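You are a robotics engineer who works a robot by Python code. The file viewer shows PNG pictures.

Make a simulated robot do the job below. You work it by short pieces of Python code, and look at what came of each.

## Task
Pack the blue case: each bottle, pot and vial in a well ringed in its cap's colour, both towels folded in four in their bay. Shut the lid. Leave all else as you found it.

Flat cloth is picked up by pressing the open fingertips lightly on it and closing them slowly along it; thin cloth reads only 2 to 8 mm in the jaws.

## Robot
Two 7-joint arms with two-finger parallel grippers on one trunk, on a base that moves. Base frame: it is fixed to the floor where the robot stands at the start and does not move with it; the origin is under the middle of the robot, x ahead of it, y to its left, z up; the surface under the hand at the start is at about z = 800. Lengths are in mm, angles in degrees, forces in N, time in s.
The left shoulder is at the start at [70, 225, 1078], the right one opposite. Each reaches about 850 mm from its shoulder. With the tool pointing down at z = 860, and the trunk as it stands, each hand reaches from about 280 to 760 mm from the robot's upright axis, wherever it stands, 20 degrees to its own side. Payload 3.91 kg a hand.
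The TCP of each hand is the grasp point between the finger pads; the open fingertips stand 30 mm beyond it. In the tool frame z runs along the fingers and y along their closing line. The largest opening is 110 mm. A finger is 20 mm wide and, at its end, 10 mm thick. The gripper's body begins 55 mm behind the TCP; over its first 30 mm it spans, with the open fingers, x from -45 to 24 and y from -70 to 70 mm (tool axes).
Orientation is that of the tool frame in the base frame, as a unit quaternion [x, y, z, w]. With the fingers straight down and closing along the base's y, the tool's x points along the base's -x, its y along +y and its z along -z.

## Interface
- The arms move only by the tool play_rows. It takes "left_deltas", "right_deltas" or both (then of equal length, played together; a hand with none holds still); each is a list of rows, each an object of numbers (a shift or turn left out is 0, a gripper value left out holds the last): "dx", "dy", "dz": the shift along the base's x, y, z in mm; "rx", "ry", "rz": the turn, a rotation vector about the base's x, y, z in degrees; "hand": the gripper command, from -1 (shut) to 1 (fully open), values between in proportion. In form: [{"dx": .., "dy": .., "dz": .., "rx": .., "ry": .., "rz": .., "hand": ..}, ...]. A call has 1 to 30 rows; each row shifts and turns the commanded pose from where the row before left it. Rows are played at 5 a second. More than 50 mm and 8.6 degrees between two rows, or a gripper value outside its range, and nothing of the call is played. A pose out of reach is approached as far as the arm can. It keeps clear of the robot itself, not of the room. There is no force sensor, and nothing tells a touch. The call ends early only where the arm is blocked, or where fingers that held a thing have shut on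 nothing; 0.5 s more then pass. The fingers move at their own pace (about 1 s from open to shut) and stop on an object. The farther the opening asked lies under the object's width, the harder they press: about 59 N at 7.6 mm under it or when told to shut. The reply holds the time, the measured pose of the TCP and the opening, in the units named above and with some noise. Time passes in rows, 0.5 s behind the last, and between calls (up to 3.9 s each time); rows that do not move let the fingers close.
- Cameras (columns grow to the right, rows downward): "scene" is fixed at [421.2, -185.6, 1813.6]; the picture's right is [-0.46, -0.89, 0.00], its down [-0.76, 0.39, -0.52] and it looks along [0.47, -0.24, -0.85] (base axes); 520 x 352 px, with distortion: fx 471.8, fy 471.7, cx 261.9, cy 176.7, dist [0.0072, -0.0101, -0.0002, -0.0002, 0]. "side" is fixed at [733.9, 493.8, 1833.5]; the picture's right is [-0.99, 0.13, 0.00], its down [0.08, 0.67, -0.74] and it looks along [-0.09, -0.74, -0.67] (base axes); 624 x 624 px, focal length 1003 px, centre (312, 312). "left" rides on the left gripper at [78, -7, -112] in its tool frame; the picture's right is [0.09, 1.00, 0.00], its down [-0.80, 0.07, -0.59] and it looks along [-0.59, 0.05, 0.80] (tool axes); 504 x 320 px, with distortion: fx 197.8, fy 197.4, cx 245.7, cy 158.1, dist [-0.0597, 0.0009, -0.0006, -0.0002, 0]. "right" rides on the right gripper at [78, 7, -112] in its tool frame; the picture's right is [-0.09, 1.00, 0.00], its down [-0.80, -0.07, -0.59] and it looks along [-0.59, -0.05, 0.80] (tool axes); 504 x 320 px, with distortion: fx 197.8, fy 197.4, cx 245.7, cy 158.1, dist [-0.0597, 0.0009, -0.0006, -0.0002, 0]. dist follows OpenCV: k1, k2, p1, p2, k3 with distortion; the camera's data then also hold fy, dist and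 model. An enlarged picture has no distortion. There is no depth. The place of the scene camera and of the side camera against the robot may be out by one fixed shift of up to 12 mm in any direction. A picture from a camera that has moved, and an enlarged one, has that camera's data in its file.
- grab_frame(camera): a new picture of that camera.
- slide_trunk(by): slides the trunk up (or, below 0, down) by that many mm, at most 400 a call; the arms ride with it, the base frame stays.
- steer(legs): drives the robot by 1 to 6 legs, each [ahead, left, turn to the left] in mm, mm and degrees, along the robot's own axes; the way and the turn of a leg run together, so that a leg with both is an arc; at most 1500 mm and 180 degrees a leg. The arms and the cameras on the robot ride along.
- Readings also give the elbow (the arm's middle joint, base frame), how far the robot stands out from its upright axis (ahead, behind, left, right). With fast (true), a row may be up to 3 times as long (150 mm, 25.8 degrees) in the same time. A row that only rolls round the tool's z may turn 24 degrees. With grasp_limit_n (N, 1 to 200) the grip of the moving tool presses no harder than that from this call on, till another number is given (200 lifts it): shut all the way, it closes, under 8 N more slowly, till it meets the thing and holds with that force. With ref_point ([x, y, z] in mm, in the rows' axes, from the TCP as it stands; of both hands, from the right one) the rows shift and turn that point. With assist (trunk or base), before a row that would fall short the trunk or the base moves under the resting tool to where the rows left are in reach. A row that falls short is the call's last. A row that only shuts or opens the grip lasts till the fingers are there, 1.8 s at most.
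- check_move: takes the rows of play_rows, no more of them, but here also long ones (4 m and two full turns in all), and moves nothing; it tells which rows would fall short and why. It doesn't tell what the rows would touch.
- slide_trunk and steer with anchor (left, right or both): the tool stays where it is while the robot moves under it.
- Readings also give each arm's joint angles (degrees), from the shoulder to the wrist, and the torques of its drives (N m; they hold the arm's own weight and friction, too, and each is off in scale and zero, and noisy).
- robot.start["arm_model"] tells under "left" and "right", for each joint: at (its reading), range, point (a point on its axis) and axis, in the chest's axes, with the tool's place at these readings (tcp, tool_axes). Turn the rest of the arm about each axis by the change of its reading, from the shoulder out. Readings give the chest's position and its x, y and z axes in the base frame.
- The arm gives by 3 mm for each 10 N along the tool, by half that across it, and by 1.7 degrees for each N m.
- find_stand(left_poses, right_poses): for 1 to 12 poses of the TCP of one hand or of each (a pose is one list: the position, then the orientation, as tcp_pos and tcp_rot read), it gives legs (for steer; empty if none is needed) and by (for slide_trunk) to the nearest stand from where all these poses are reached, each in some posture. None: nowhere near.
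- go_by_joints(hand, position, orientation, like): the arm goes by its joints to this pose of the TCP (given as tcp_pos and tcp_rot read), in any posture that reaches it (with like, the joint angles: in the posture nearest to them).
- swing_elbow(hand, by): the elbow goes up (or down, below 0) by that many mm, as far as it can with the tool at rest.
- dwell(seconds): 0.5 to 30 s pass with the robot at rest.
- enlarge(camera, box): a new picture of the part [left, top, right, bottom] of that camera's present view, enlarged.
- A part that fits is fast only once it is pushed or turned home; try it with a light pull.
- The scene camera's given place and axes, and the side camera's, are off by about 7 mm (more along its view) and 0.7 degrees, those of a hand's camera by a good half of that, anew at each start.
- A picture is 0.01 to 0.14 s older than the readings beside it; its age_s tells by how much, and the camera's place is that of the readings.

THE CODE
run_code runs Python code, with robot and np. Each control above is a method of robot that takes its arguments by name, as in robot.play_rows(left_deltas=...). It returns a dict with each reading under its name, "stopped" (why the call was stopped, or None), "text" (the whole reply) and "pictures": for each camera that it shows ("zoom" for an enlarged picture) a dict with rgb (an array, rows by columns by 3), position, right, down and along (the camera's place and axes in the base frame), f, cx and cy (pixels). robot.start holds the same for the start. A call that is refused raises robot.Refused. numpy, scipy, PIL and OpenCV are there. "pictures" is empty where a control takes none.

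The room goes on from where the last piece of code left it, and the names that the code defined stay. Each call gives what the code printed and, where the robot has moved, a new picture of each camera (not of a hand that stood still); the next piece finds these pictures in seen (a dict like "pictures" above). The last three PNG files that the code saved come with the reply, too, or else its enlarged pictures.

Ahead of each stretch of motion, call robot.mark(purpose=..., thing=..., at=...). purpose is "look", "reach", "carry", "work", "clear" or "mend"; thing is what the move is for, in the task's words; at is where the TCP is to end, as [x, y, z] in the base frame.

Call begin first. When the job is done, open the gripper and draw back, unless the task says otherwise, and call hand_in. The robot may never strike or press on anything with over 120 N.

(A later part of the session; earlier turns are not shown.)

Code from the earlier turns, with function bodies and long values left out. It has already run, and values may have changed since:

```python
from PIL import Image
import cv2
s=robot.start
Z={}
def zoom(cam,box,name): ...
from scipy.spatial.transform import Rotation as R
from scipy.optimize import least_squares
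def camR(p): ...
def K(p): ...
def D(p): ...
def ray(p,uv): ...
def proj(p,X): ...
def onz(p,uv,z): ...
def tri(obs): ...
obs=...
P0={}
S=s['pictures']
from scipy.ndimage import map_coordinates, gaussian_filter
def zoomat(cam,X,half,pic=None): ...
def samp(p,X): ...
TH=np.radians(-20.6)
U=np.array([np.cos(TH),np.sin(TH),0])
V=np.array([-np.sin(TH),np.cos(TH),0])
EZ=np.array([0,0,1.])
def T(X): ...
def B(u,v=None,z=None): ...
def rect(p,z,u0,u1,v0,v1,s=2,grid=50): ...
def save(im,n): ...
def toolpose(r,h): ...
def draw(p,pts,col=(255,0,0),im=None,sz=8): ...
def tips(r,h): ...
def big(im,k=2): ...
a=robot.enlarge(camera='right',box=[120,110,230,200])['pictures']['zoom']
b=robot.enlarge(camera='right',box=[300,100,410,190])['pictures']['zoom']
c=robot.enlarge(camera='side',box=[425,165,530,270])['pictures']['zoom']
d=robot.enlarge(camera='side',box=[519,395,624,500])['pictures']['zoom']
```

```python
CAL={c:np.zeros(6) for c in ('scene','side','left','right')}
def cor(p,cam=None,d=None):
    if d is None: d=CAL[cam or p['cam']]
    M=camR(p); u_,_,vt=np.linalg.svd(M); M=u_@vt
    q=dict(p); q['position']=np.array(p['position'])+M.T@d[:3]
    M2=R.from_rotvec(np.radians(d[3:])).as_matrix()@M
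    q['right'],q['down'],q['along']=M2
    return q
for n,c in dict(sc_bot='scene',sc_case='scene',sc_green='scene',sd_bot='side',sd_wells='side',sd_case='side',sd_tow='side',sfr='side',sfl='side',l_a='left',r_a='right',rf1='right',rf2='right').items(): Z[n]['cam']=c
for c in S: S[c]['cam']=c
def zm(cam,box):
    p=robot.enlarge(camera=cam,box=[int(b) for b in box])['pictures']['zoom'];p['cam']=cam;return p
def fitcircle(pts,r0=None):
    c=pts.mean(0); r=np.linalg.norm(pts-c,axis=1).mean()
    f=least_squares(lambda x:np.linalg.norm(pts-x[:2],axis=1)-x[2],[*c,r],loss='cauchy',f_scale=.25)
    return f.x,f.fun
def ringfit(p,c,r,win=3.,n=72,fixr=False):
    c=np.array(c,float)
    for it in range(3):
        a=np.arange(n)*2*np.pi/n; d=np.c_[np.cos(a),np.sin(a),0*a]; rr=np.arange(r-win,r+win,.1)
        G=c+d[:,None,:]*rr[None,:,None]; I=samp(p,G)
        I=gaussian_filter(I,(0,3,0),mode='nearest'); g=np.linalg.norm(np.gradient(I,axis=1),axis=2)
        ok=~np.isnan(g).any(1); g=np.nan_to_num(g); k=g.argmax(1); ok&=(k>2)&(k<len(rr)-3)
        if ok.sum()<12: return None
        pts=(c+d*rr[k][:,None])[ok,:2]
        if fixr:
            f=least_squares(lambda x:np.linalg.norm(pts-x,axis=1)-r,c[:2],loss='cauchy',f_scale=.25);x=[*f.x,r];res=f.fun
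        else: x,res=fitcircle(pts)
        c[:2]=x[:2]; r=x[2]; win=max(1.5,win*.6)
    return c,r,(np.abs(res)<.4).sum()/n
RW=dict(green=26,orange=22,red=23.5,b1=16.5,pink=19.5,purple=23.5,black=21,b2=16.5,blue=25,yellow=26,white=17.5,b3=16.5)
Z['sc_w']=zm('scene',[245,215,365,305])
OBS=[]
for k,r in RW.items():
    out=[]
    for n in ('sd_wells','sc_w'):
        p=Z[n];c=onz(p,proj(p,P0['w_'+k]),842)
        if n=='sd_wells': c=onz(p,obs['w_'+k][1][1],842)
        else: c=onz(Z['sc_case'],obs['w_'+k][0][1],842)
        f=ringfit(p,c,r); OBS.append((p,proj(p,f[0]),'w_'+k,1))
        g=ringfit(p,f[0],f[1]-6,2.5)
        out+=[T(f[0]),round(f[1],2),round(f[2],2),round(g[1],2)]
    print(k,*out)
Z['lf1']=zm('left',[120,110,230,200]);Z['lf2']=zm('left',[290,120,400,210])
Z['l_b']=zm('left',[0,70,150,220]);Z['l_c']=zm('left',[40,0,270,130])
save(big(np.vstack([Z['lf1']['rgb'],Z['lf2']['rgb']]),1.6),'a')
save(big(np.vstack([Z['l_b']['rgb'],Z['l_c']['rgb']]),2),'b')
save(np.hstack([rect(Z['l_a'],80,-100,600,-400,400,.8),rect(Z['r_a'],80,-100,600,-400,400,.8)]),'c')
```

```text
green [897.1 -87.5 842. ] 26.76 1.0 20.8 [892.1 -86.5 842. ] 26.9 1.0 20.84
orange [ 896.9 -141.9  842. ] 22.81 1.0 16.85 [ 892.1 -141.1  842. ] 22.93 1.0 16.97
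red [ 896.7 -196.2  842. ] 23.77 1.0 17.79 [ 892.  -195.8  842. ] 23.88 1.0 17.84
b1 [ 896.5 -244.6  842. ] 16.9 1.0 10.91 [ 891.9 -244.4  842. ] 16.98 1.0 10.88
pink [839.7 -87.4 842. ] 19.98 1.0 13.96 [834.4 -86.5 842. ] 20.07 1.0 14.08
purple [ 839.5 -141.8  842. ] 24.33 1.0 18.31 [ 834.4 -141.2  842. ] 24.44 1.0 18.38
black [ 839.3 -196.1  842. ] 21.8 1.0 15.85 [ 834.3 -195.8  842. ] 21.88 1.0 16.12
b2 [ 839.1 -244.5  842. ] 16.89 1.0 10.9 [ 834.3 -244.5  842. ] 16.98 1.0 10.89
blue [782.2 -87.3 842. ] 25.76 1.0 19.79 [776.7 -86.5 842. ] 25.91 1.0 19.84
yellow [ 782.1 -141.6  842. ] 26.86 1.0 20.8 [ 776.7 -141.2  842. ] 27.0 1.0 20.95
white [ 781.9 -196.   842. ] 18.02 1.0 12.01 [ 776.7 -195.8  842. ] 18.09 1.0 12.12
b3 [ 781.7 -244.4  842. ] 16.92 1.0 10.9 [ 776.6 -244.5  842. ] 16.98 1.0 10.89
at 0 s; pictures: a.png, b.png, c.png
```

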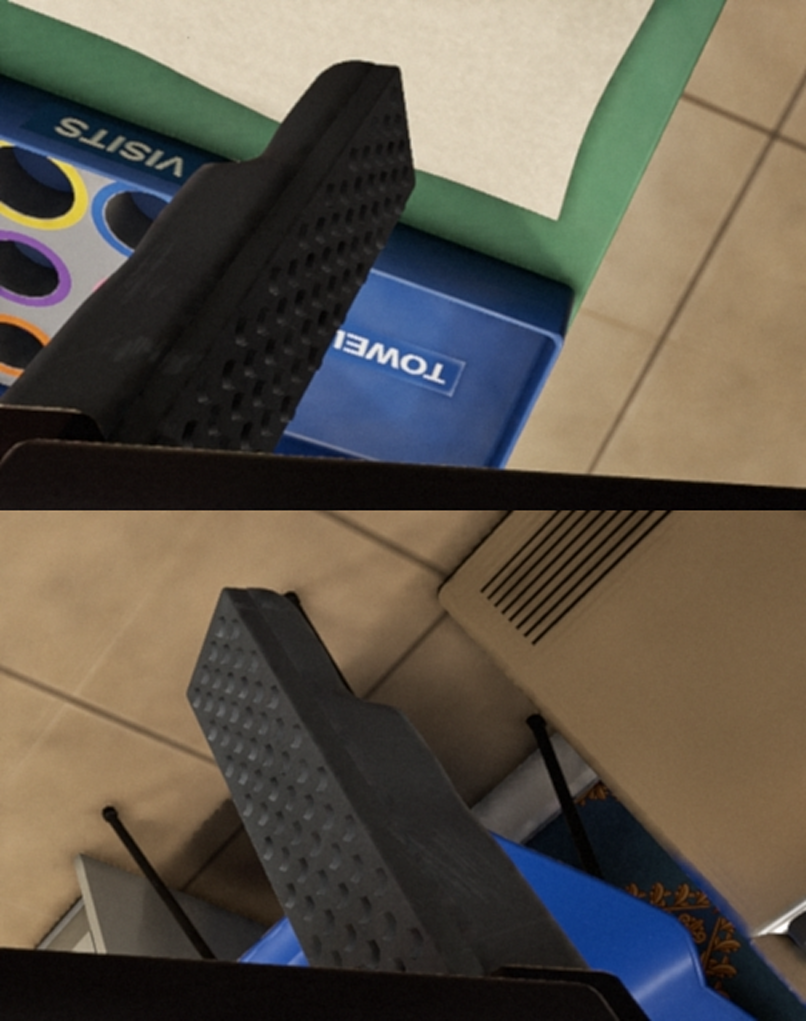

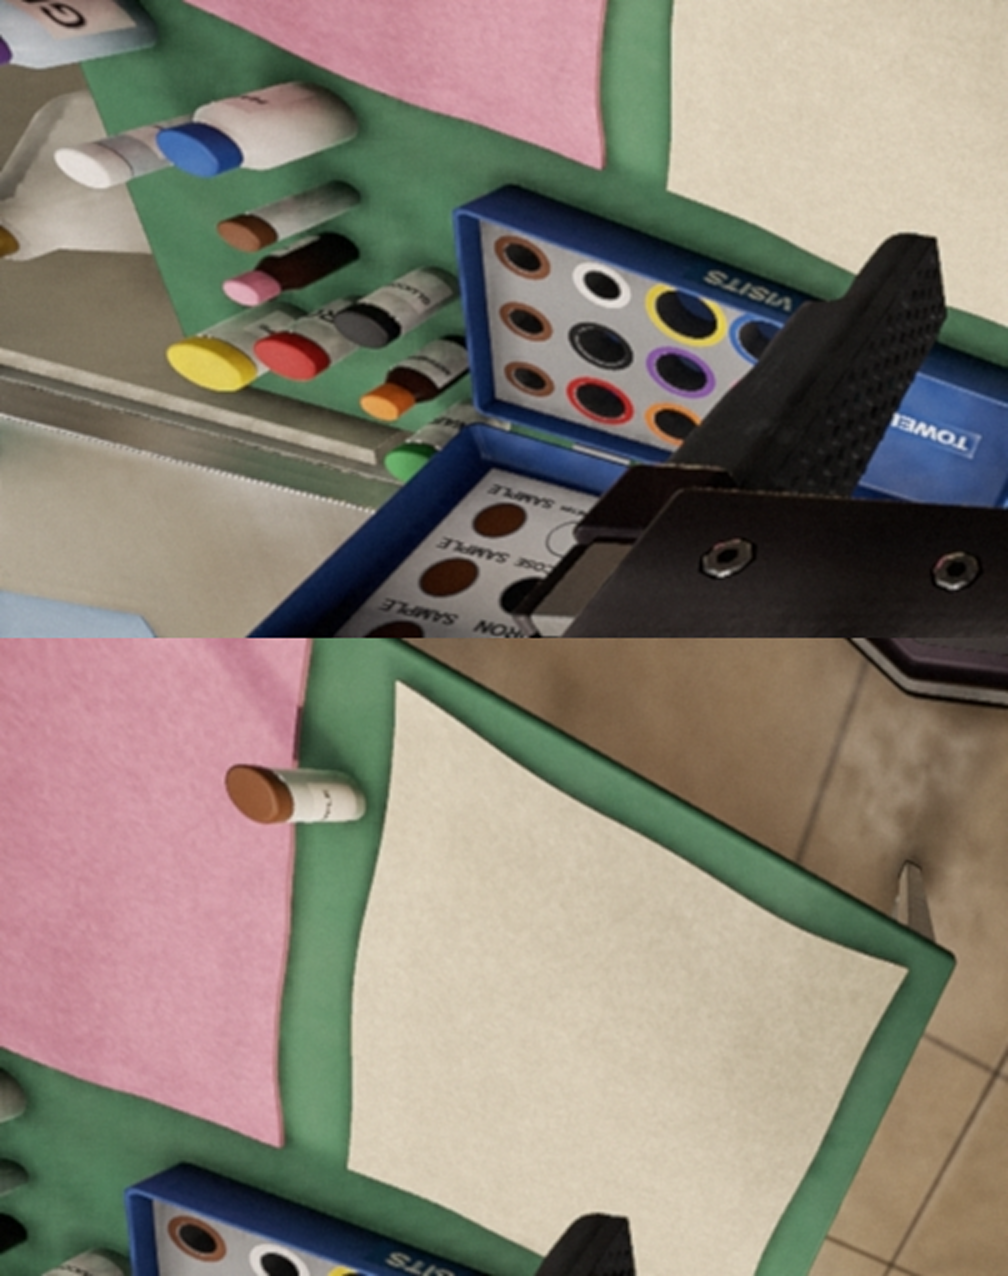

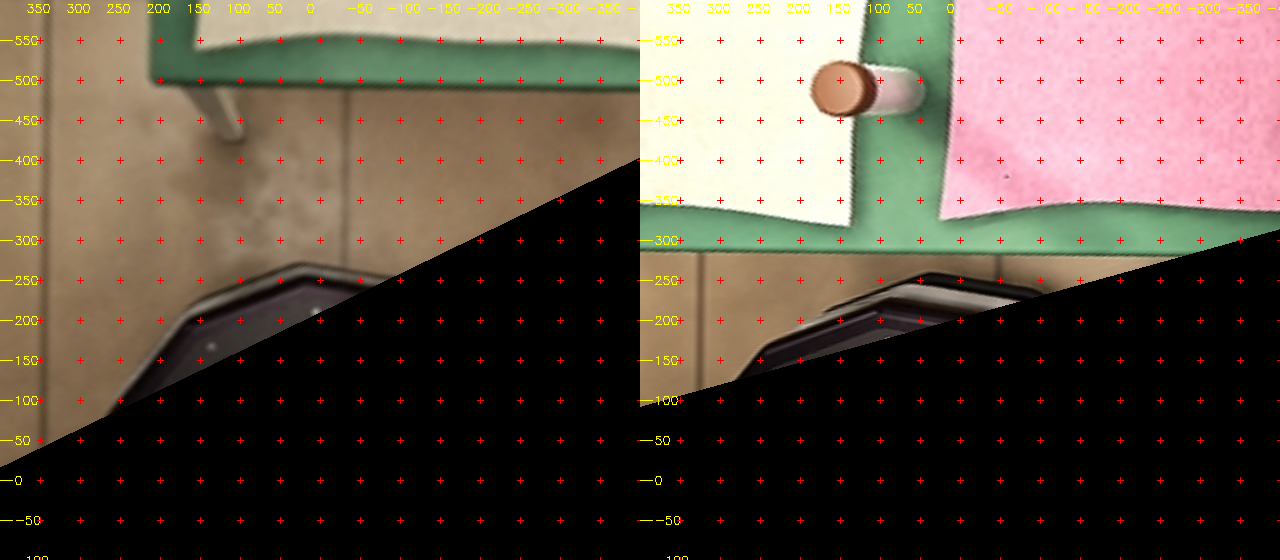

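```python
PT={k:v.copy() for k,v in P0.items()}
FIX=[]  # (pic, uv, X, sigma mm)
def addo(n,uv,k,sg=2): OBS.append((Z[n] if isinstance(n,str) else n,np.array(uv,float),k,sg))
for k in ['yellow','red','orange','black','pink','brown1','white','blue','purple']:
    for n,uv in obs[k]: addo(n,uv,k,3)
for k,uv in dict(white=(83,165),blue=(189,151),brown1=(238,234),pink=(246,289),yellow=(205,364),red=(288,356),black=(362,325),orange=(381,401),pink_fl=(603,167),cream_fr=(668,189)).items(): addo('l_b',np.array(uv)/2,k,2)
for k,uv in dict(brown2=(247,793),cream_nr=(397,681),cream_nl=(909,969),pink_fl=(282,1146),cream_fr=(348,1169)).items(): addo('l_c',(np.array(uv)-[0,638])/2,k,2)
addo('lf1',np.array((558,220))/1.6,'cream_fl')
for k,uv in dict(purple=(203,163),brown1=(477,366)).items(): addo('rf1',np.array(uv)/1.6,k,2)
for k,uv in dict(cream_nr=(301,55),pink_nl=(273,47),brown2=(280.5,105),cream_nl=(454,118),pink_fr=(56,179),pink_fl=(198,215.5),cream_fr=(218,219)).items(): addo('r_a',uv,k,1.5)
for k,uv in dict(cream_fl=(37,555),cream_fr=(129,270),pink_fl=(136,233),pink_fr=(202,28),brown2=(408,245)).items(): addo('sd_tow',uv,k,2)
addo('sfl',(685-624,236),'pink_nl',3);addo('sfl',(685-624,366),'cream_nr',3)
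for k,uv in dict(cream_fl=(189.5,337),cream_fr=(319,324),pink_fl=(337,319)).items(): addo(S['scene'],uv,k,1.5)
for k,uv in dict(b3=(522,257),white=(601,285),yellow=(686,314),b2=(526,321),black=(601,347),purple=(680,373),b1=(529,379),red=(601,402)).items():
    p=Z['l_b'];f=ringfit(p,onz(p,np.array(uv)/2,835),RW[k]+.4)
    print(k,T(f[0]),f[1:]); addo(p,proj(p,f[0]),'w_'+k,.7)
def addfix(p,uv,r,h,loc,sg=.3):
    P,q=toolpose(r,h);FIX.append((p,np.array(uv,float),P+q.apply(loc),sg))
addfix(Z['rf1'],np.array((457,91))/1.6,s,'right',[10,-55,30]);addfix(Z['rf1'],np.array((489,199))/1.6,s,'right',[-10,-55,30])
addfix(Z['rf2'],np.array((204,604-510.4))/1.6,s,'right',[10,55,30]);addfix(Z['rf2'],np.array((187,716-510.4))/1.6,s,'right',[-10,55,30])
addfix(Z['lf1'],np.array((400,66))/1.6,s,'left',[10,-55,30]);addfix(Z['lf1'],np.array((415,183))/1.6,s,'left',[-10,-55,30])
addfix(Z['lf2'],np.array((223,588-510.4))/1.6,s,'left',[10,55,30]);addfix(Z['lf2'],np.array((187,694-510.4))/1.6,s,'left',[-10,55,30])
addfix(Z['sfr'],(114,238),s,'right',[-10,-55,30],1);addfix(Z['sfr'],(202,231),s,'right',[10,-55,30],1)
addfix(Z['sfr'],(238,551),s,'right',[-10,55,30],1.5);addfix(Z['sfl'],(883-624,551),s,'left',[-10,55,30],1.5)
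CN=['scene','side','left','right']
def BA(verbose=True):
    names=sorted({o[2] for o in OBS}); names=[n for n in names if sum(o[2]==n for o in OBS)>1]
    ix={n:i for i,n in enumerate(names)}
    L=[o for o in OBS if o[2] in ix]
    def pre(p,uv):
        M=camR(p);a,_,b=np.linalg.svd(M);M=a@b
        n=cv2.undistortPoints(np.array(uv,float).reshape(1,1,2),K(p),D(p)).ravel();d=np.r_[n,1];d/=np.linalg.norm(d)
        return M,np.array(p['position'],float),d,CN.index(p['cam'])
    A=[pre(o[0],o[1]) for o in L+FIX]
    M=np.array([a[0] for a in A]);O=np.array([a[1] for a in A]);Dd=np.array([a[2] for a in A]);C=np.array([a[3] for a in A])
    I=np.array([ix[o[2]] for o in L]);XF=np.array([o[2] for o in FIX]);sg=np.array([o[3]*.35 for o in L]+[o[3] for o in FIX])
    pri=np.array([[9,9,11,.7,.7,.7]]*2+[[4,4,4,.4,.4,.4]]*2)
    def raw(x):
        d=x[:24].reshape(4,6);X=np.vstack([x[24:].reshape(-1,3)[I],XF])
        Y=np.einsum('nij,nj->ni',M,X-O)-d[C,:3];Y=R.from_rotvec(np.radians(d[C,3:])).apply(Y)
        return np.cross(Y,Dd)
    def f(x): return np.r_[(raw(x)/sg[:,None]).ravel(),(x[:24].reshape(4,6)/pri).ravel()]
    x0=np.r_[np.concatenate([CAL[c] for c in CN]),np.concatenate([PT[n] for n in names])]
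    r=least_squares(f,x0,loss='soft_l1',f_scale=1.5,x_scale='jac')
    for i,c in enumerate(CN): CAL[c]=r.x[6*i:6*i+6]
    for n in names: PT[n]=r.x[24+3*ix[n]:27+3*ix[n]]
    e=np.linalg.norm(raw(r.x),axis=1)
    if verbose:
        for c in CN: print(c,np.array2string(CAL[c],precision=2))
        for n in names: print(n,T(PT[n]),np.array([e[i] for i,o in enumerate(L) if o[2]==n]))
        print('fix',e[len(L):])
BA()
```

```text
b3 [ 776.9 -251.8  835. ] (np.float64(16.868387775731602), np.float64(0.8611111111111112))
white [ 777.3 -203.   835. ] (np.float64(18.319790858573572), np.float64(0.7916666666666666))
yellow [ 778.4 -148.1  835. ] (np.float64(27.037874916393367), np.float64(0.6805555555555556))
b2 [ 835.1 -252.8  835. ] (np.float64(16.81953243843325), np.float64(0.8194444444444444))
black [ 835.7 -203.9  835. ] (np.float64(21.52501404112389), np.float64(0.7916666666666666))
purple [ 836.4 -149.   835. ] (np.float64(24.338573536267855), np.float64(0.7777777777777778))
b1 [ 893.3 -253.7  835. ] (np.float64(16.83915134270955), np.float64(0.8472222222222222))
red [ 894.1 -204.7  835. ] (np.float64(23.56369600775548), np.float64(0.8055555555555556))
scene [-1.44  2.23 -0.55  0.07 -0.44 -0.51]
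side [ 7.16  3.16  0.61  0.09 -0.07 -0.38]
left [ 1.7  -2.82  2.6  -0.26 -0.06  0.21]
right [-5.02  1.11 -0.91  0.38  0.14  0.1 ]
black [ 850.9 -328.3  863.7] [2.  1.8 0.7]
blue [ 736.4 -380.2  879.6] [0.2 0.5 0.2]
brown1 [ 796.3 -378.2  870.2] [0.8 0.4 0.5 0.4]
brown2 [ 482.8 -190.4  870.8] [0.1 0.2 0.2]
cream_fl [700.4  93.7 807.8] [1.2 0.6 0.8]
cream_fr [ 694.5 -176.2  806. ] [0.2 1.  0.2 0.5 0.9]
cream_nl [428.2 103.3 803.2] [0.1 0. ]
cream_nr [ 424.1 -167.5  805. ] [0.3 0.3 0.9]
orange [ 914.9 -321.2  870.2] [2.6 2.4 0.8]
pink [ 848.5 -390.2  865.4] [0.5 1.8 0.5]
pink_fl [ 698.5 -216.7  804.4] [0.6 0.6 0.3 0.8 1.2]
pink_fr [ 694.5 -486.6  802.8] [0.6 1.4]
pink_nl [ 426.7 -207.3  803.7] [0.2 0.8]
purple [ 720.9 -477.5  876.9] [0.3 1.5 0.7]
red [ 905.8 -380.8  862.4] [1.3 1.9 0.6]
w_b1 [ 890.4 -251.5  831.2] [0.3 0.3 0.1]
w_b2 [ 832.4 -250.9  831.2] [0.2 0.4 0.2]
w_b3 [ 774.4 -250.2  831.2] [0.3 0.6 0.2]
w_black [ 832.7 -201.9  831.3] [0.1 0.1 0. ]
w_blue [775.4 -90.8 832.6] [0.1 0.1]
w_green [891.4 -92.  832.8] [0.1 0.2]
w_orange [ 891.  -147.2  832.1] [0.1 0.1]
w_pink [833.4 -91.4 832.7] [0. 0.]
w_purple [ 833.2 -146.9  831.3] [0.2 0.3 0.1]
w_red [ 890.8 -202.4  831.3] [0.1 0.1 0.1]
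w_white [ 774.7 -201.3  831.2] [0.2 0.3 0.1]
w_yellow [ 775.1 -146.2  831.7] [0.2 0.2 0.1]
white [ 771.2 -434.   881.3] [0.8 0.4 0.4]
yellow [ 940.3 -435.   861.8] [1.4 1.  0.5]
fix [0.4 0.7 0.8 0.5 0.5 0.6 0.6 0.5 0.5 0.7 0.3 1.1]
at 0 s; pictures: none, as the robot has not moved
```

```python
def sil(p,c,r,h,ax=EZ,n=48,rnd=1.0):
    # silhouette points of a cylinder: top centre c, radius r, length h along -ax. returns 3D pts and outward 3D offsets
    c=np.array(c,float);ax=np.array(ax,float);o=np.array(p['position'])-c
    e1=o-ax*(o@ax);dd=np.linalg.norm(e1);e1/=dd;e2=np.cross(ax,e1);a0=np.arccos(min(r/dd,1))
    P=[];N=[]
    for a in np.linspace(a0,2*np.pi-a0,n//2):
        d=np.cos(a)*e1+np.sin(a)*e2; q=c+(r-rnd)*d-rnd*ax
        v=np.array(p['position'])-q; t=np.cross(ax,d); nn=np.cross(v,t); nn/=np.linalg.norm(nn)
        if nn@(d+ax)<0: nn=-nn
        P.append(q+rnd*nn);N.append(nn)
    for a in np.linspace(-a0*.9,a0*.9,n//4):
        d=np.cos(a)*e1+np.sin(a)*e2; q=c+r*d-h*ax
        v=np.array(p['position'])-q; t=np.cross(ax,d); nn=np.cross(v,t); nn/=np.linalg.norm(nn)
        if nn@(d-ax)<0: nn=-nn
        P.append(q);N.append(nn)
    for sg in(-1,1):
        d=np.cos(a0)*e1+sg*np.sin(a0)*e2
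        for t in np.linspace(.15,.9,n//8): P.append(c+r*d-t*h*ax);N.append(d)
    return np.array(P),np.array(N)
def edges(p,P,N,win,step=.08,sm=.25):
    tt=np.arange(-win,win+1e-6,step);I=samp(p,P[:,None,:]+N[:,None,:]*tt[None,:,None])
    I=gaussian_filter(I,(0,sm/step,0),mode='nearest');g=np.linalg.norm(np.gradient(I,axis=1),axis=2)/step
    ok=~np.isnan(g).any(1);g=np.nan_to_num(g);k=(g*np.exp(-(tt/win)**2*.5)).argmax(1);ok&=(k>1)&(k<len(tt)-2)&(g.max(1)>8)
    return tt[k],ok
def capfit(pics,c,r,h,fix=(),wins=(3,2,1.2,.8),rnd=1.0):
    x=np.array([*c,r,h],float);x0=x.copy();sg=np.array([8,8,8,3,3.]);sg[list(fix)]=.02
    for w in wins:
        E=[]
        for p in pics:
            P,N=sil(p,x[:3],x[3],x[4],rnd=rnd);t,ok=edges(p,P,N,w);E.append((P+N*t[:,None],N,ok))
        def f(y):
            return np.concatenate([(((sil(p,y[:3],y[3],y[4],rnd=rnd)[0]-Q)*N).sum(1))[ok] for p,(Q,N,ok) in zip(pics,E)]+[(y-x0)/sg*.2])
        r_=least_squares(f,x,loss='cauchy',f_scale=max(.2,w/5));x=r_.x
    return x,[round(float((np.abs(((sil(p,x[:3],x[3],x[4],rnd=rnd)[0]-Q)*N).sum(1))[ok]<.35).sum()/len(ok)),2) for p,(Q,N,ok) in zip(pics,E)]
def overlay(p,Ps,k=1,col=(255,0,255)):
    im=big(np.ascontiguousarray(p['rgb']),k)
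    for P in Ps:
        for u in proj(p,P)*k:
            if np.all(np.abs(u)<5000): cv2.circle(im,(int(u[0]),int(u[1])),1,col,-1)
    return im
Z['sc_b1']=zm('scene',[345,178,435,265]);Z['sc_b2']=zm('scene',[385,232,485,308]);Z['sd_b1']=zm('side',[180,225,300,345]);Z['sd_b2']=zm('side',[265,220,380,335]);Z['sd_b3']=zm('side',[440,370,544,474])
Z['r_v']=zm('right',[285,20,375,80])
CAP={}
init=dict(yellow=(19,12),red=(16,12),orange=(10,14),black=(14,12),pink=(8,14),brown1=(9,12),white=(10,12),blue=(12,15),purple=(11,15),brown2=(9,12))
for k,(r_,h_) in init.items():
    ns=dict(yellow=['sc_b1','sd_b1'],red=['sc_b1','sd_b1'],orange=['sc_b1','sd_b1'],black=['sc_b1','sd_b1'],pink=['sc_b1','sd_b1'],brown1=['sc_b2','sd_b2'],white=['sc_b2','sd_b2'],blue=['sc_b2','sd_b2'],purple=['sc_b2','sd_b2'],brown2=['sd_b3','r_v','l_c'])[k]
    c0=tri([(cor(Z[n]),uv) for n,uv in obs[k]])[0] if k in obs else PT[k]
    x,q=capfit([cor(Z[n]) for n in ns],c0,r_,h_);CAP[k]=x;print(k,T(x[:3]),x[3:],q)
c0=onz(cor(Z['sc_green']),(293,169),864)
x,q=capfit([cor(Z['sc_green'])],c0,19,12,fix=(2,3,4));CAP['green']=x;print('green',T(x[:3]),x[3:],q)
def ov(n,k=1): p=cor(Z[n]);return overlay(p,[sil(p,x[:3],x[3],x[4])[0] for x in CAP.values()],k)
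save(np.hstack([ov('sd_b1'),ov('sd_b2')]),'a')
save(np.vstack([np.hstack([ov('sc_b1'),ov('sc_b2')]),np.hstack([ov('sc_green'),ov('sc_green')*0])]),'b')
save(np.hstack([ov('sd_b3'),np.vstack([ov('r_v'),ov('l_b')])[:624]]),'c')
```

```text
yellow [ 941.5 -436.   860.9] [20.6 11.5] [0.98, 1.0]
red [ 905.9 -381.1  863.6] [17.5 11.5] [0.96, 1.0]
orange [ 913.9 -318.6  874.7] [11.5 14.1] [1.0, 1.0]
black [ 850.5 -327.1  866.4] [15.5 11.3] [1.0, 0.96]
pink [ 848.1 -390.3  867.5] [ 9.3 14.4] [1.0, 1.0]
brown1 [ 797.2 -379.6  869.2] [10.4 12. ] [1.0, 1.0]
white [ 771.3 -435.2  880. ] [11.6 11.8] [0.92, 0.92]
blue [ 736.2 -381.   879. ] [13.5 14.1] [0.88, 0.94]
purple [ 721.9 -480.1  875.3] [12.3 14.4] [0.79, 0.88]
brown2 [ 482.8 -189.3  870.9] [10.2 12. ] [0.75, 0.4, 0.96]
green [ 987.4 -310.7  864. ] [20.5 12. ] [0.58]
at 0 s; pictures: a.png, b.png, c.png
```

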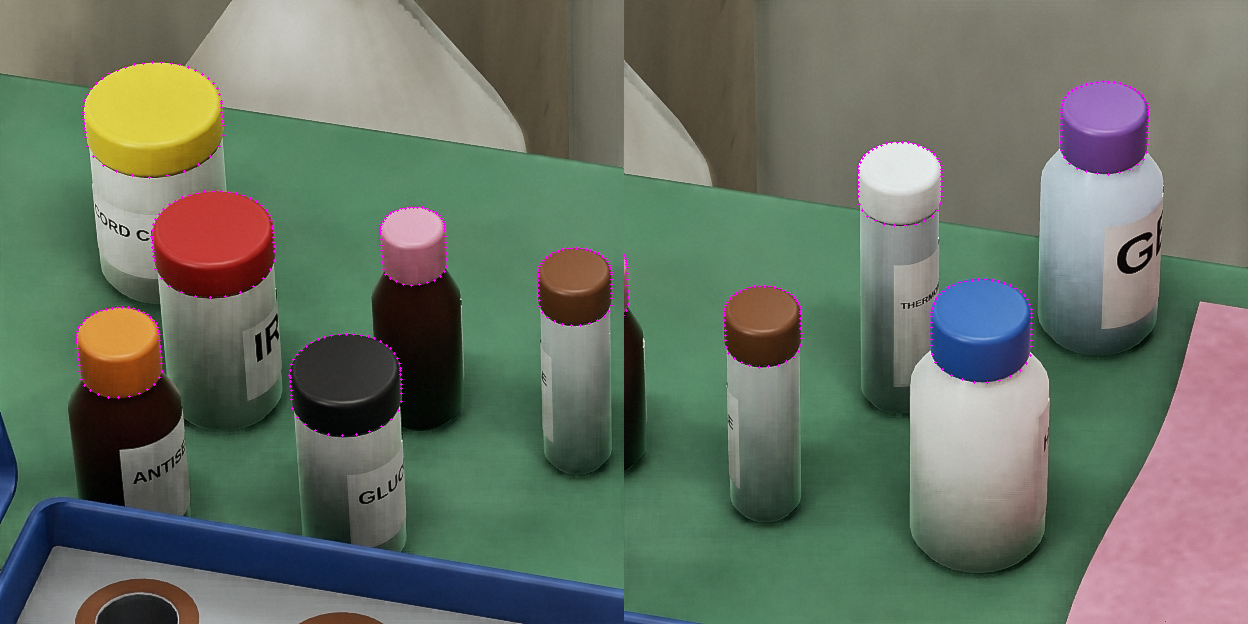

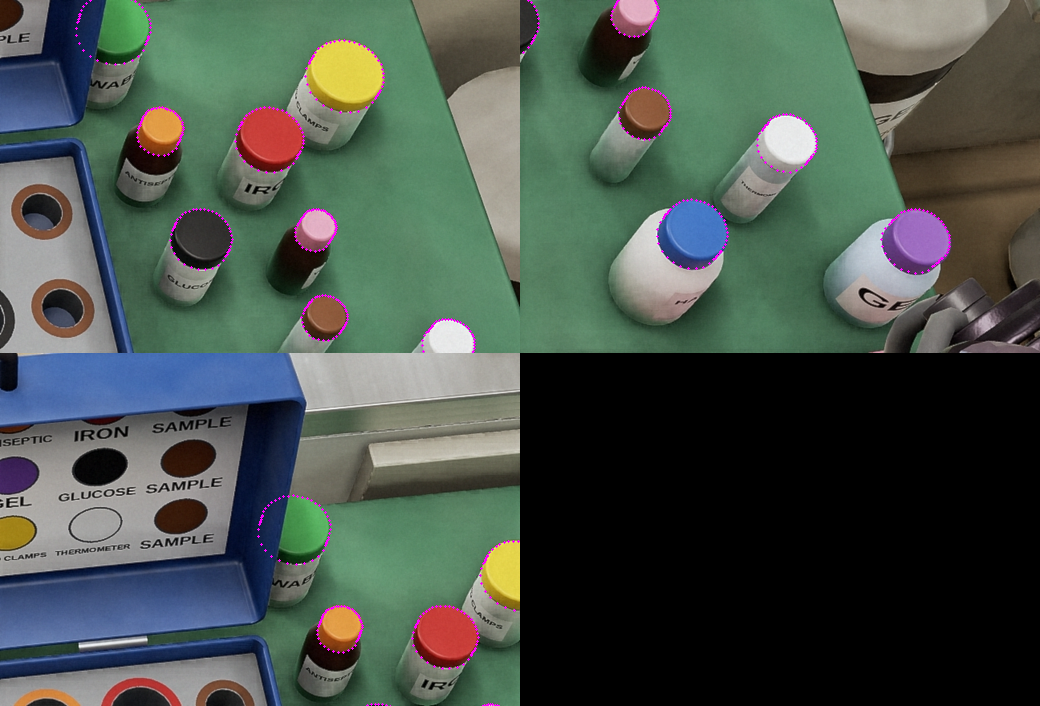

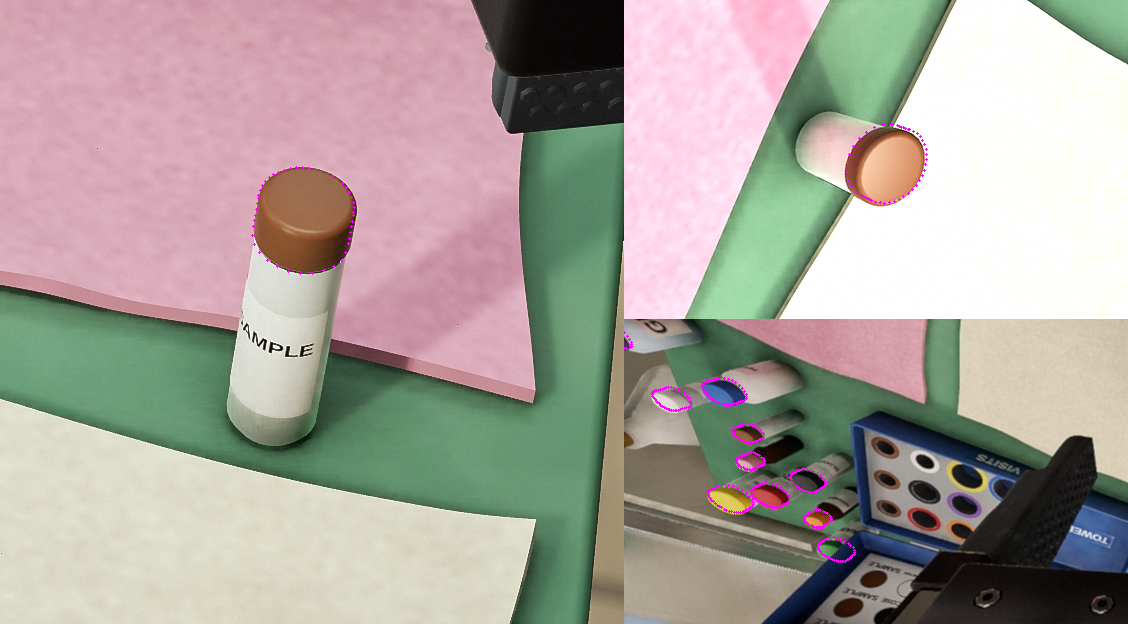

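```python
from scipy.spatial.transform import Slerp
Q0=R.from_quat([0,1,0,0])
def ori(yaw=0,tilt=0,roll=0): return R.from_rotvec([0,0,TH+np.radians(yaw)])*R.from_rotvec([np.radians(roll),0,0])*R.from_rotvec([0,-np.radians(tilt),0])*Q0
ST=dict(s); CMD={h:toolpose(s,h) for h in('left','right')}; GR={'left':110.,'right':110.}
def upd(r):
    global ST
    ST=dict(ST);ST.update({k:v for k,v in r.items() if k!='pictures'});return r
def tcp_from_tip(tip,q): return np.array(tip,float)-q.apply([0,0,30])
def tipT(h,r=None):
    p,q=toolpose(r or ST,h);return T(p+q.apply([0,0,30]))
def dense(start,wps,blend):
    # wps: list of dict(p=tcp,q=rot,w=width or None,v=speed mm/row) -> dense samples with rounded corners
    P=[start[0]]+[np.array(w['p'],float) for w in wps];Q=[start[1]]+[w['q'] for w in wps];W=[start[2]]
    for w in wps: W.append(W[-1] if w.get('w') is None else w['w'])
    n=len(wps);L=[np.linalg.norm(P[i+1]-P[i]) for i in range(n)]
    ts=np.linspace(0,n,n*120+1);i=np.minimum(ts.astype(int),n-1);fr=ts-i;P=np.array(P)
    X=P[i]+(P[i+1]-P[i])*fr[:,None]
    for j in range(1,n):
        b=wps[j-1].get('b',blend)
        if b<=0 or min(L[j-1],L[j])<1e-3: continue
        f0=min(b/L[j-1],.5);f1=min(b/L[j],.5);A=P[j]+(P[j-1]-P[j])*f0;C=P[j]+(P[j+1]-P[j])*f1
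        m=(ts>j-f0)&(ts<j+f1);t=np.where(ts[m]<j,.5*(ts[m]-(j-f0))/f0,.5+.5*(ts[m]-j)/f1)[:,None]
        X[m]=(1-t)**2*A+2*t*(1-t)*P[j]+t*t*C
    RQ=Slerp(np.arange(n+1),R.concatenate(Q))(ts);WW=np.interp(ts,np.arange(n+1),W);VV=np.array([w.get('v',42) for w in wps])[i]
    return X,RQ,WW,VV
def plan(paths,blend=35,acc=16.,wmax=7.5):
    D_={h:dense((CMD[h][0],CMD[h][1],GR[h]),w,blend) for h,w in paths.items()}
    ds=0;dt=0
    for X,RQ,WW,VV in D_.values():
        dx=np.linalg.norm(np.diff(X,axis=0),axis=1);da=np.degrees((RQ[1:]*RQ[:-1].inv()).magnitude())
        ds=np.maximum(ds,np.maximum(np.maximum(dx,da*42/wmax),np.abs(np.diff(WW))*42/40));dt=np.maximum(dt,dx/VV[1:])
    ds=np.maximum(ds,1e-6);vm=np.minimum(42,ds/np.maximum(dt,1e-9));v=np.r_[0,np.minimum(vm[1:],vm[:-1]),0]
    for k in range(1,len(v)): v[k]=min(v[k],np.sqrt(v[k-1]**2+2*acc*ds[k-1]))
    for k in range(len(v)-2,-1,-1): v[k]=min(v[k],np.sqrt(v[k+1]**2+2*acc*ds[k]))
    t=np.r_[0,np.cumsum(2*ds/np.maximum(v[1:]+v[:-1],1e-6))];N=max(1,int(np.ceil(t[-1])))
    idx=np.interp(np.linspace(0,t[-1],N+1),t,np.arange(len(t)));out={}
    for h,(X,RQ,WW,VV) in D_.items():
        a=np.arange(len(X));Xs=np.stack([np.interp(idx,a,X[:,c]) for c in range(3)],1);Qs=Slerp(a,RQ)(idx);Ws=np.interp(idx,a,WW)
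        out[h]=(Xs,Qs,Ws)
    return out
def torows(Xs,Qs,Ws):
    rows=[]
    for k in range(1,len(Xs)):
        d=Xs[k]-Xs[k-1];rv=np.degrees((Qs[k]*Qs[k-1].inv()).as_rotvec())
        rows.append(dict(dx=float(d[0]),dy=float(d[1]),dz=float(d[2]),rx=float(rv[0]),ry=float(rv[1]),rz=float(rv[2]),hand=float(np.clip(Ws[k]/55-1,-1,1))))
    return rows
def check(paths,**kw):
    pl=plan(paths,**kw);rows={h+'_deltas':torows(*v) for h,v in pl.items()};n=len(next(iter(rows.values())))
    if n>30:
        k=np.round(np.linspace(0,n,31)).astype(int);rows={h+'_deltas':torows(v[0][k],v[1][k],v[2][k]) for h,v in pl.items()}
    r=robot.check_move(**rows);print(n,'rows:',r['text'][:700]);return r
def report(hs):
    for h in hs:
        p,q=toolpose(ST,h);print(h,'tip',tipT(h),'err',np.array2string(T(p-CMD[h][0]),precision=2),round(np.degrees((q*CMD[h][1].inv()).magnitude()),2),'w',ST[h+'_gripper_width'],'J',np.array(ST[h+'_joint angles']).round())
def go(paths,blend=35,acc=16.,**kw):
    pl=plan(paths,blend,acc);rows={h:torows(*v) for h,v in pl.items()};n=len(next(iter(rows.values())))
    nc=int(np.ceil(n/30));cuts=np.round(np.linspace(0,n,nc+1)).astype(int)
    for a,b in zip(cuts[:-1],cuts[1:]):
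        r=upd(robot.play_rows(**{h+'_deltas':v[a:b] for h,v in rows.items()},**kw))
        for h,v in pl.items(): CMD[h]=(v[0][b],v[1][b]);GR[h]=float(v[2][b])
        if r['stopped']:
            print('STOPPED',r['stopped'])
            for h in pl: CMD[h]=toolpose(r,h)
            break
    print(n,'rows, t',r['time']);report(pl);return r
def W(tip,q,w=None,v=42,**k): return dict(p=tcp_from_tip(B(tip),q),q=q,w=w,v=v,**k)
def grip(ws,**kw):
    r=upd(robot.play_rows(**{h+'_deltas':[dict(hand=float(w/55-1))] for h,w in ws.items()},**kw))
    for h,w in ws.items(): GR[h]=w
    if r['stopped']: print('STOPPED',r['stopped'])
    report(ws);return r
def mark(pu,th,w): robot.mark(purpose=pu,thing=th,at=[round(float(a),1) for a in (w['p'] if isinstance(w,dict) else w)])
q15=ori(0,15);c=T(CAP['brown2'][:3])
check({'right':[W(c+[-8,0,45],q15,45),W(c+[2,0,-18],q15)]})
def pose7(w): return [*map(float,w['p']),*map(float,w['q'].as_quat())]
ps=[pose7(W(T(CAP[k][:3])+[0,0,-15],q15)) for k in('yellow','purple','orange')]+[pose7(W(T(CAP['green'][:3])+[0,0,-15],ori(78,22)))]+[pose7(W(T(PT['w_'+k])+[0,0,15],q15)) for k in('green','blue','b3')]
print(robot.find_stand(right_poses=ps))
for k,o in {'lid_tl':[(Z['sc_case'],(75,77)),(Z['sd_case'],(26,344))],'lid_tr':[(Z['sc_case'],(415,47)),(Z['sd_case'],(220,19))],
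 'lid_trb':[(Z['sc_case'],(407,19)),(Z['sd_case'],(176,19))],'hand_l':[(Z['sc_case'],(201,31)),(Z['sd_case'],(69,172))],'hand_r':[(Z['sc_case'],(286,25)),(Z['sd_case'],(119,98))],
 'corker':[(S['scene'],(378,47)),(S['side'],(30,105))],'crank':[(S['scene'],(322,102)),(S['side'],(5,262))],'valve':[(Z['sc_bot'],(442,43)),(S['side'],(238,166))],'knob':[(Z['sc_bot'],(466,178)),(Z['sd_bot'],(402,99))],
 'hingeL':[(Z['sc_case'],(166,171)),(Z['sd_case'],(155,419))],'hingeR':[(Z['sc_case'],(333,153)),(Z['sd_case'],(245,238))]}.items():
    X,e=tri([(cor(p),uv) for p,uv in o]);print(k,T(X),e)
```

```text
9 rows: every row is in reach
{'stopped': None, 'text': 'legs: [[225.0, -300.0, 0.0]]\nby: 100.0', 'legs': [[225.0, -300.0, 0.0]], 'by': 100.0, 'pictures': {}}
lid_tl [ 968.2  114.2 1034.6] [2.6 2.6]
lid_tr [ 963.7 -277.5 1033.9] [0.2 0.2]
lid_trb [1008.4 -279.6 1026.1] [1.3 1.3]
hand_l [ 995.3  -32.7 1061.9] [1.8 1.8]
hand_r [ 995.8 -130.2 1056.5] [1.5 1.5]
corker [1147.4 -351.  1131.4] [1. 1.]
crank [1194.  -268.5  917. ] [2.5 2.5]
valve [ 944.4 -612.1  891.2] [0.1 0.1]
knob [ 819.4 -615.4  829.2] [0.3 0.3]
hingeL [929.7  30.4 854.8] [0.2 0.2]
hingeR [ 930.  -190.7  849.8] [0.5 0.5]
at 0 s; pictures: scene, side
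```

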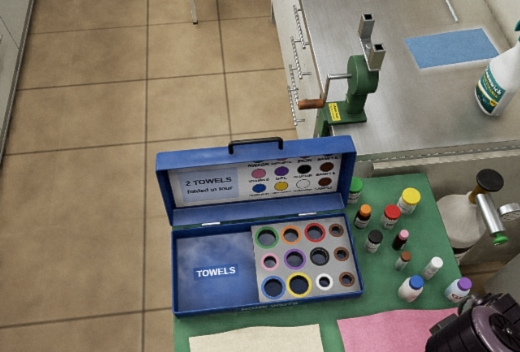

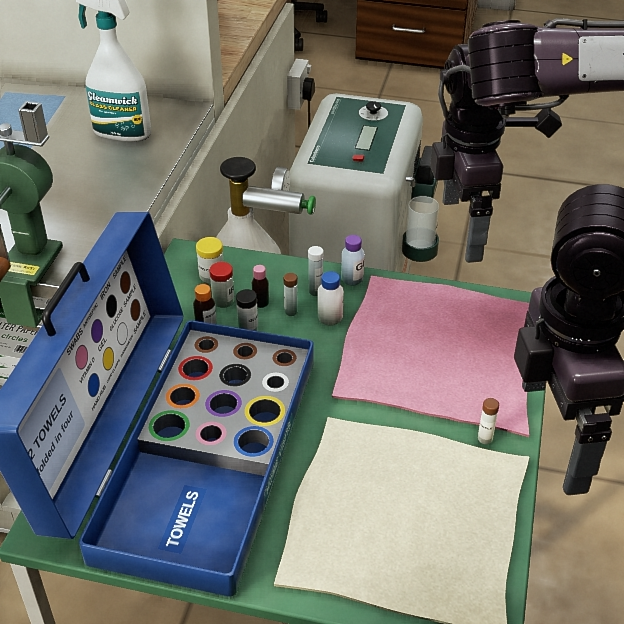

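```python
c=T(CAP['brown2'][:3])
mark('reach','brown-capped vial',W(c+[2,0,-18],q15))
r=go({'right':[W(c+[-2,-20,85],q15,50),W(c+[1,0,25],q15,40)]})
print(r['text'])
def zat(cam,X,half):
    if cam in('left','right'):
        p,q=toolpose(ST,cam);pic=dict(S[cam]);p0,q0=toolpose(s,cam);M=q*q0.inv()
        pic['position']=p+M.apply(np.array(S[cam]['position'])-p0)
        for k in('right','down','along'): pic[k]=M.apply(S[cam][k])
    else: pic=S[cam]
    u=proj(cor(pic),X);H,W_=pic['rgb'].shape[:2];hw=half;hh=half*H/W_
    l=np.clip(u[0]-hw,0,W_-2*hw);t=np.clip(u[1]-hh,0,H-2*hh)
    return zm(cam,[l,t,l+2*hw,t+2*hh])
Z['v1r']=zat('right',B(c+[0,0,-10]),75);Z['v1s']=zat('side',B(c+[0,0,10]),60);Z['v1w']=zat('right',PT['w_black'],90)
def ovc(p,ks,k=1):
    p=cor(p);return overlay(p,[sil(p,CAP[a][:3],CAP[a][3],CAP[a][4])[0] for a in ks],k)
save(draw(cor(Z['v1r']),tips(ST,'right'),im=ovc(Z['v1r'],['brown2'])),'a');save(draw(cor(Z['v1s']),tips(ST,'right'),im=ovc(Z['v1s'],['brown2'])),'b');save(Z['v1w']['rgb'],'c')
```

```text
8 rows, t 2.7
right tip [ 482.1 -188.2  897.1] err [-1.77  1.05  1.26] 0.26 w 41.0 J [  5. 124.   4. 136. -65.  16. 164.]
time: 2.7
left_tcp_pos: [440.3, -54.6, 1177.9]
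left_tcp_rot: [-0.002, 1.0, 0.003, -0.001]
left_gripper_width: 110.0
left_joint angles: [167.3, -10.0, -141.0, 75.6, -17.1, 88.2, -156.8]
left_joint torques: [9.73, 7.87, -0.38, -8.81, -0.08, 0.07, -0.01]
left_elbow: [149.0, 160.0, 1360.0]
right_tcp_pos: [377.7, -343.1, 926.1]
right_tcp_rot: [0.178, 0.975, -0.022, 0.13]
right_gripper_width: 41.0
right_joint angles: [5.2, 124.5, 4.5, 135.7, -64.8, 15.8, 163.6]
right_joint torques: [6.43, 9.86, 5.5, -3.86, 0.07, -0.24, 0.06]
right_elbow: [74.0, -471.0, 1250.0]
right joints allow a turn about the tool's z of: [10.0, -340.0]
trunk travel left (down, up): [-573.0, 367.0]
robot x, y, heading: [2.9, 0.7, -0.1]
stands out: [490.0, 260.0, 290.0, 560.0]
chest position: [3.0, -2.1, 1077.5]
chest axes: [[1.0, 0.0, -0.0028], [0.0, 1.0, 0.002], [0.0028, -0.002, 1.0]]
at 3 s; pictures: scene, right, side, a.png, b.png, c.png
```

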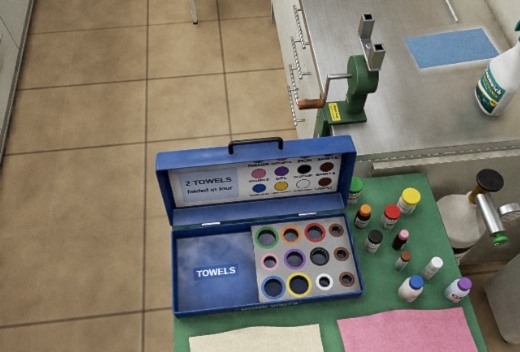

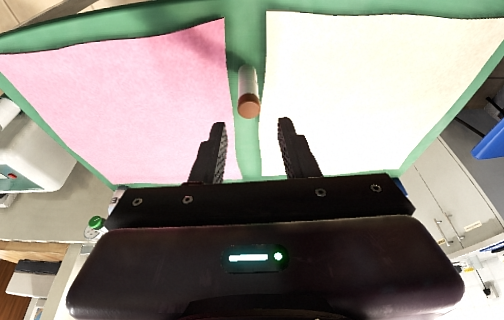

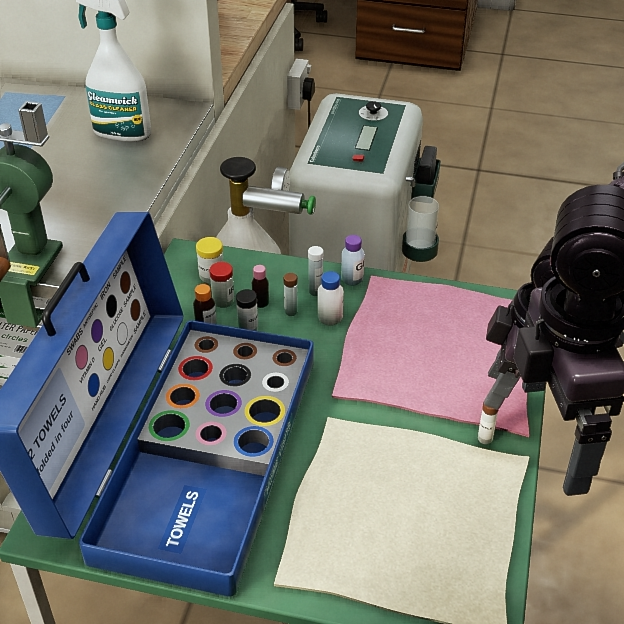

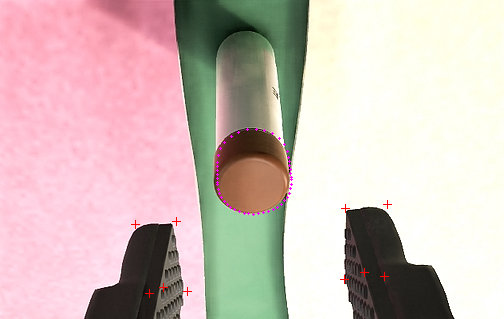

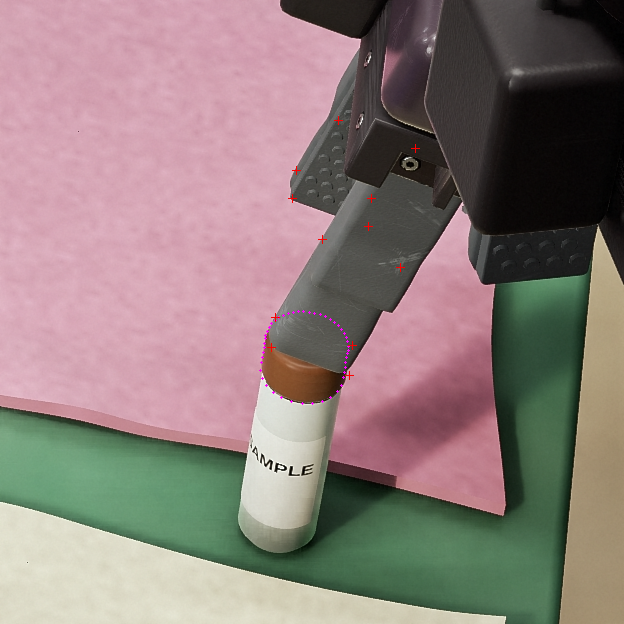

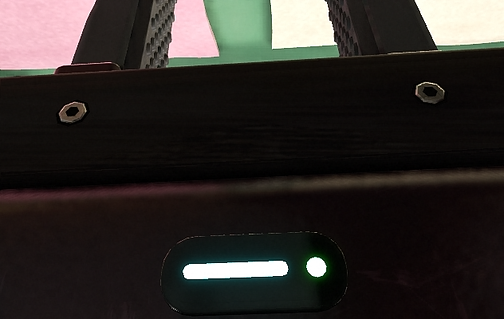

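```python
r=robot.grab_frame(camera='right');print(r.keys());print(r['text'][:300])
p0,q0=toolpose(s,'right')
MOUNT={}
for h in('left','right'):
    p0,q0=toolpose(s,h);M=camR(S[h]);a,_,b=np.linalg.svd(M);M=a@b
    MOUNT[h]=(q0.inv().apply(S[h]['position']-p0),q0.inv()*R.from_matrix(M.T));print(h,MOUNT[h][0],np.round(MOUNT[h][1].as_matrix().T,3).tolist())
def pose_from_pic(p):
    h=p['cam'];M=camR(p);a,_,b=np.linalg.svd(M);M=a@b
    q=R.from_matrix(M.T)*MOUNT[h][1].inv();return np.array(p['position'])-q.apply(MOUNT[h][0]),q
for i in range(4):
    p=zm('right',[0,0,504,320]);P,q=pose_from_pic(p);print(np.array2string(T(P-CMD['right'][0]),precision=2),np.array2string(np.degrees((q*CMD['right'][1].inv()).as_rotvec()),precision=2))
P,q=pose_from_pic(Z['v1r']);print(T(P-CMD['right'][0]))
```

```text
dict_keys(['stopped', 'text', 'taken', 'pictures'])
taken
left [  78.6   -7.3 -110.5] [[0.087, 0.996, 0.001], [-0.801, 0.071, -0.595], [-0.592, 0.051, 0.804]]
right [  78.7    7.1 -111.5] [[-0.089, 0.996, -0.0], [-0.801, -0.072, -0.594], [-0.592, -0.052, 0.804]]
[-1.77  0.76  1.23] [ 0.05 -0.15 -0.  ]
[-1.77  0.76  1.23] [ 0.05 -0.15 -0.  ]
[-1.77  0.76  1.23] [ 0.05 -0.15 -0.  ]
[-1.77  0.76  1.23] [ 0.05 -0.15 -0.  ]
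[-1.8  0.8  1.2]
at 3 s; pictures: 036_zoom.png, 037_zoom.png, 038_zoom.png
```

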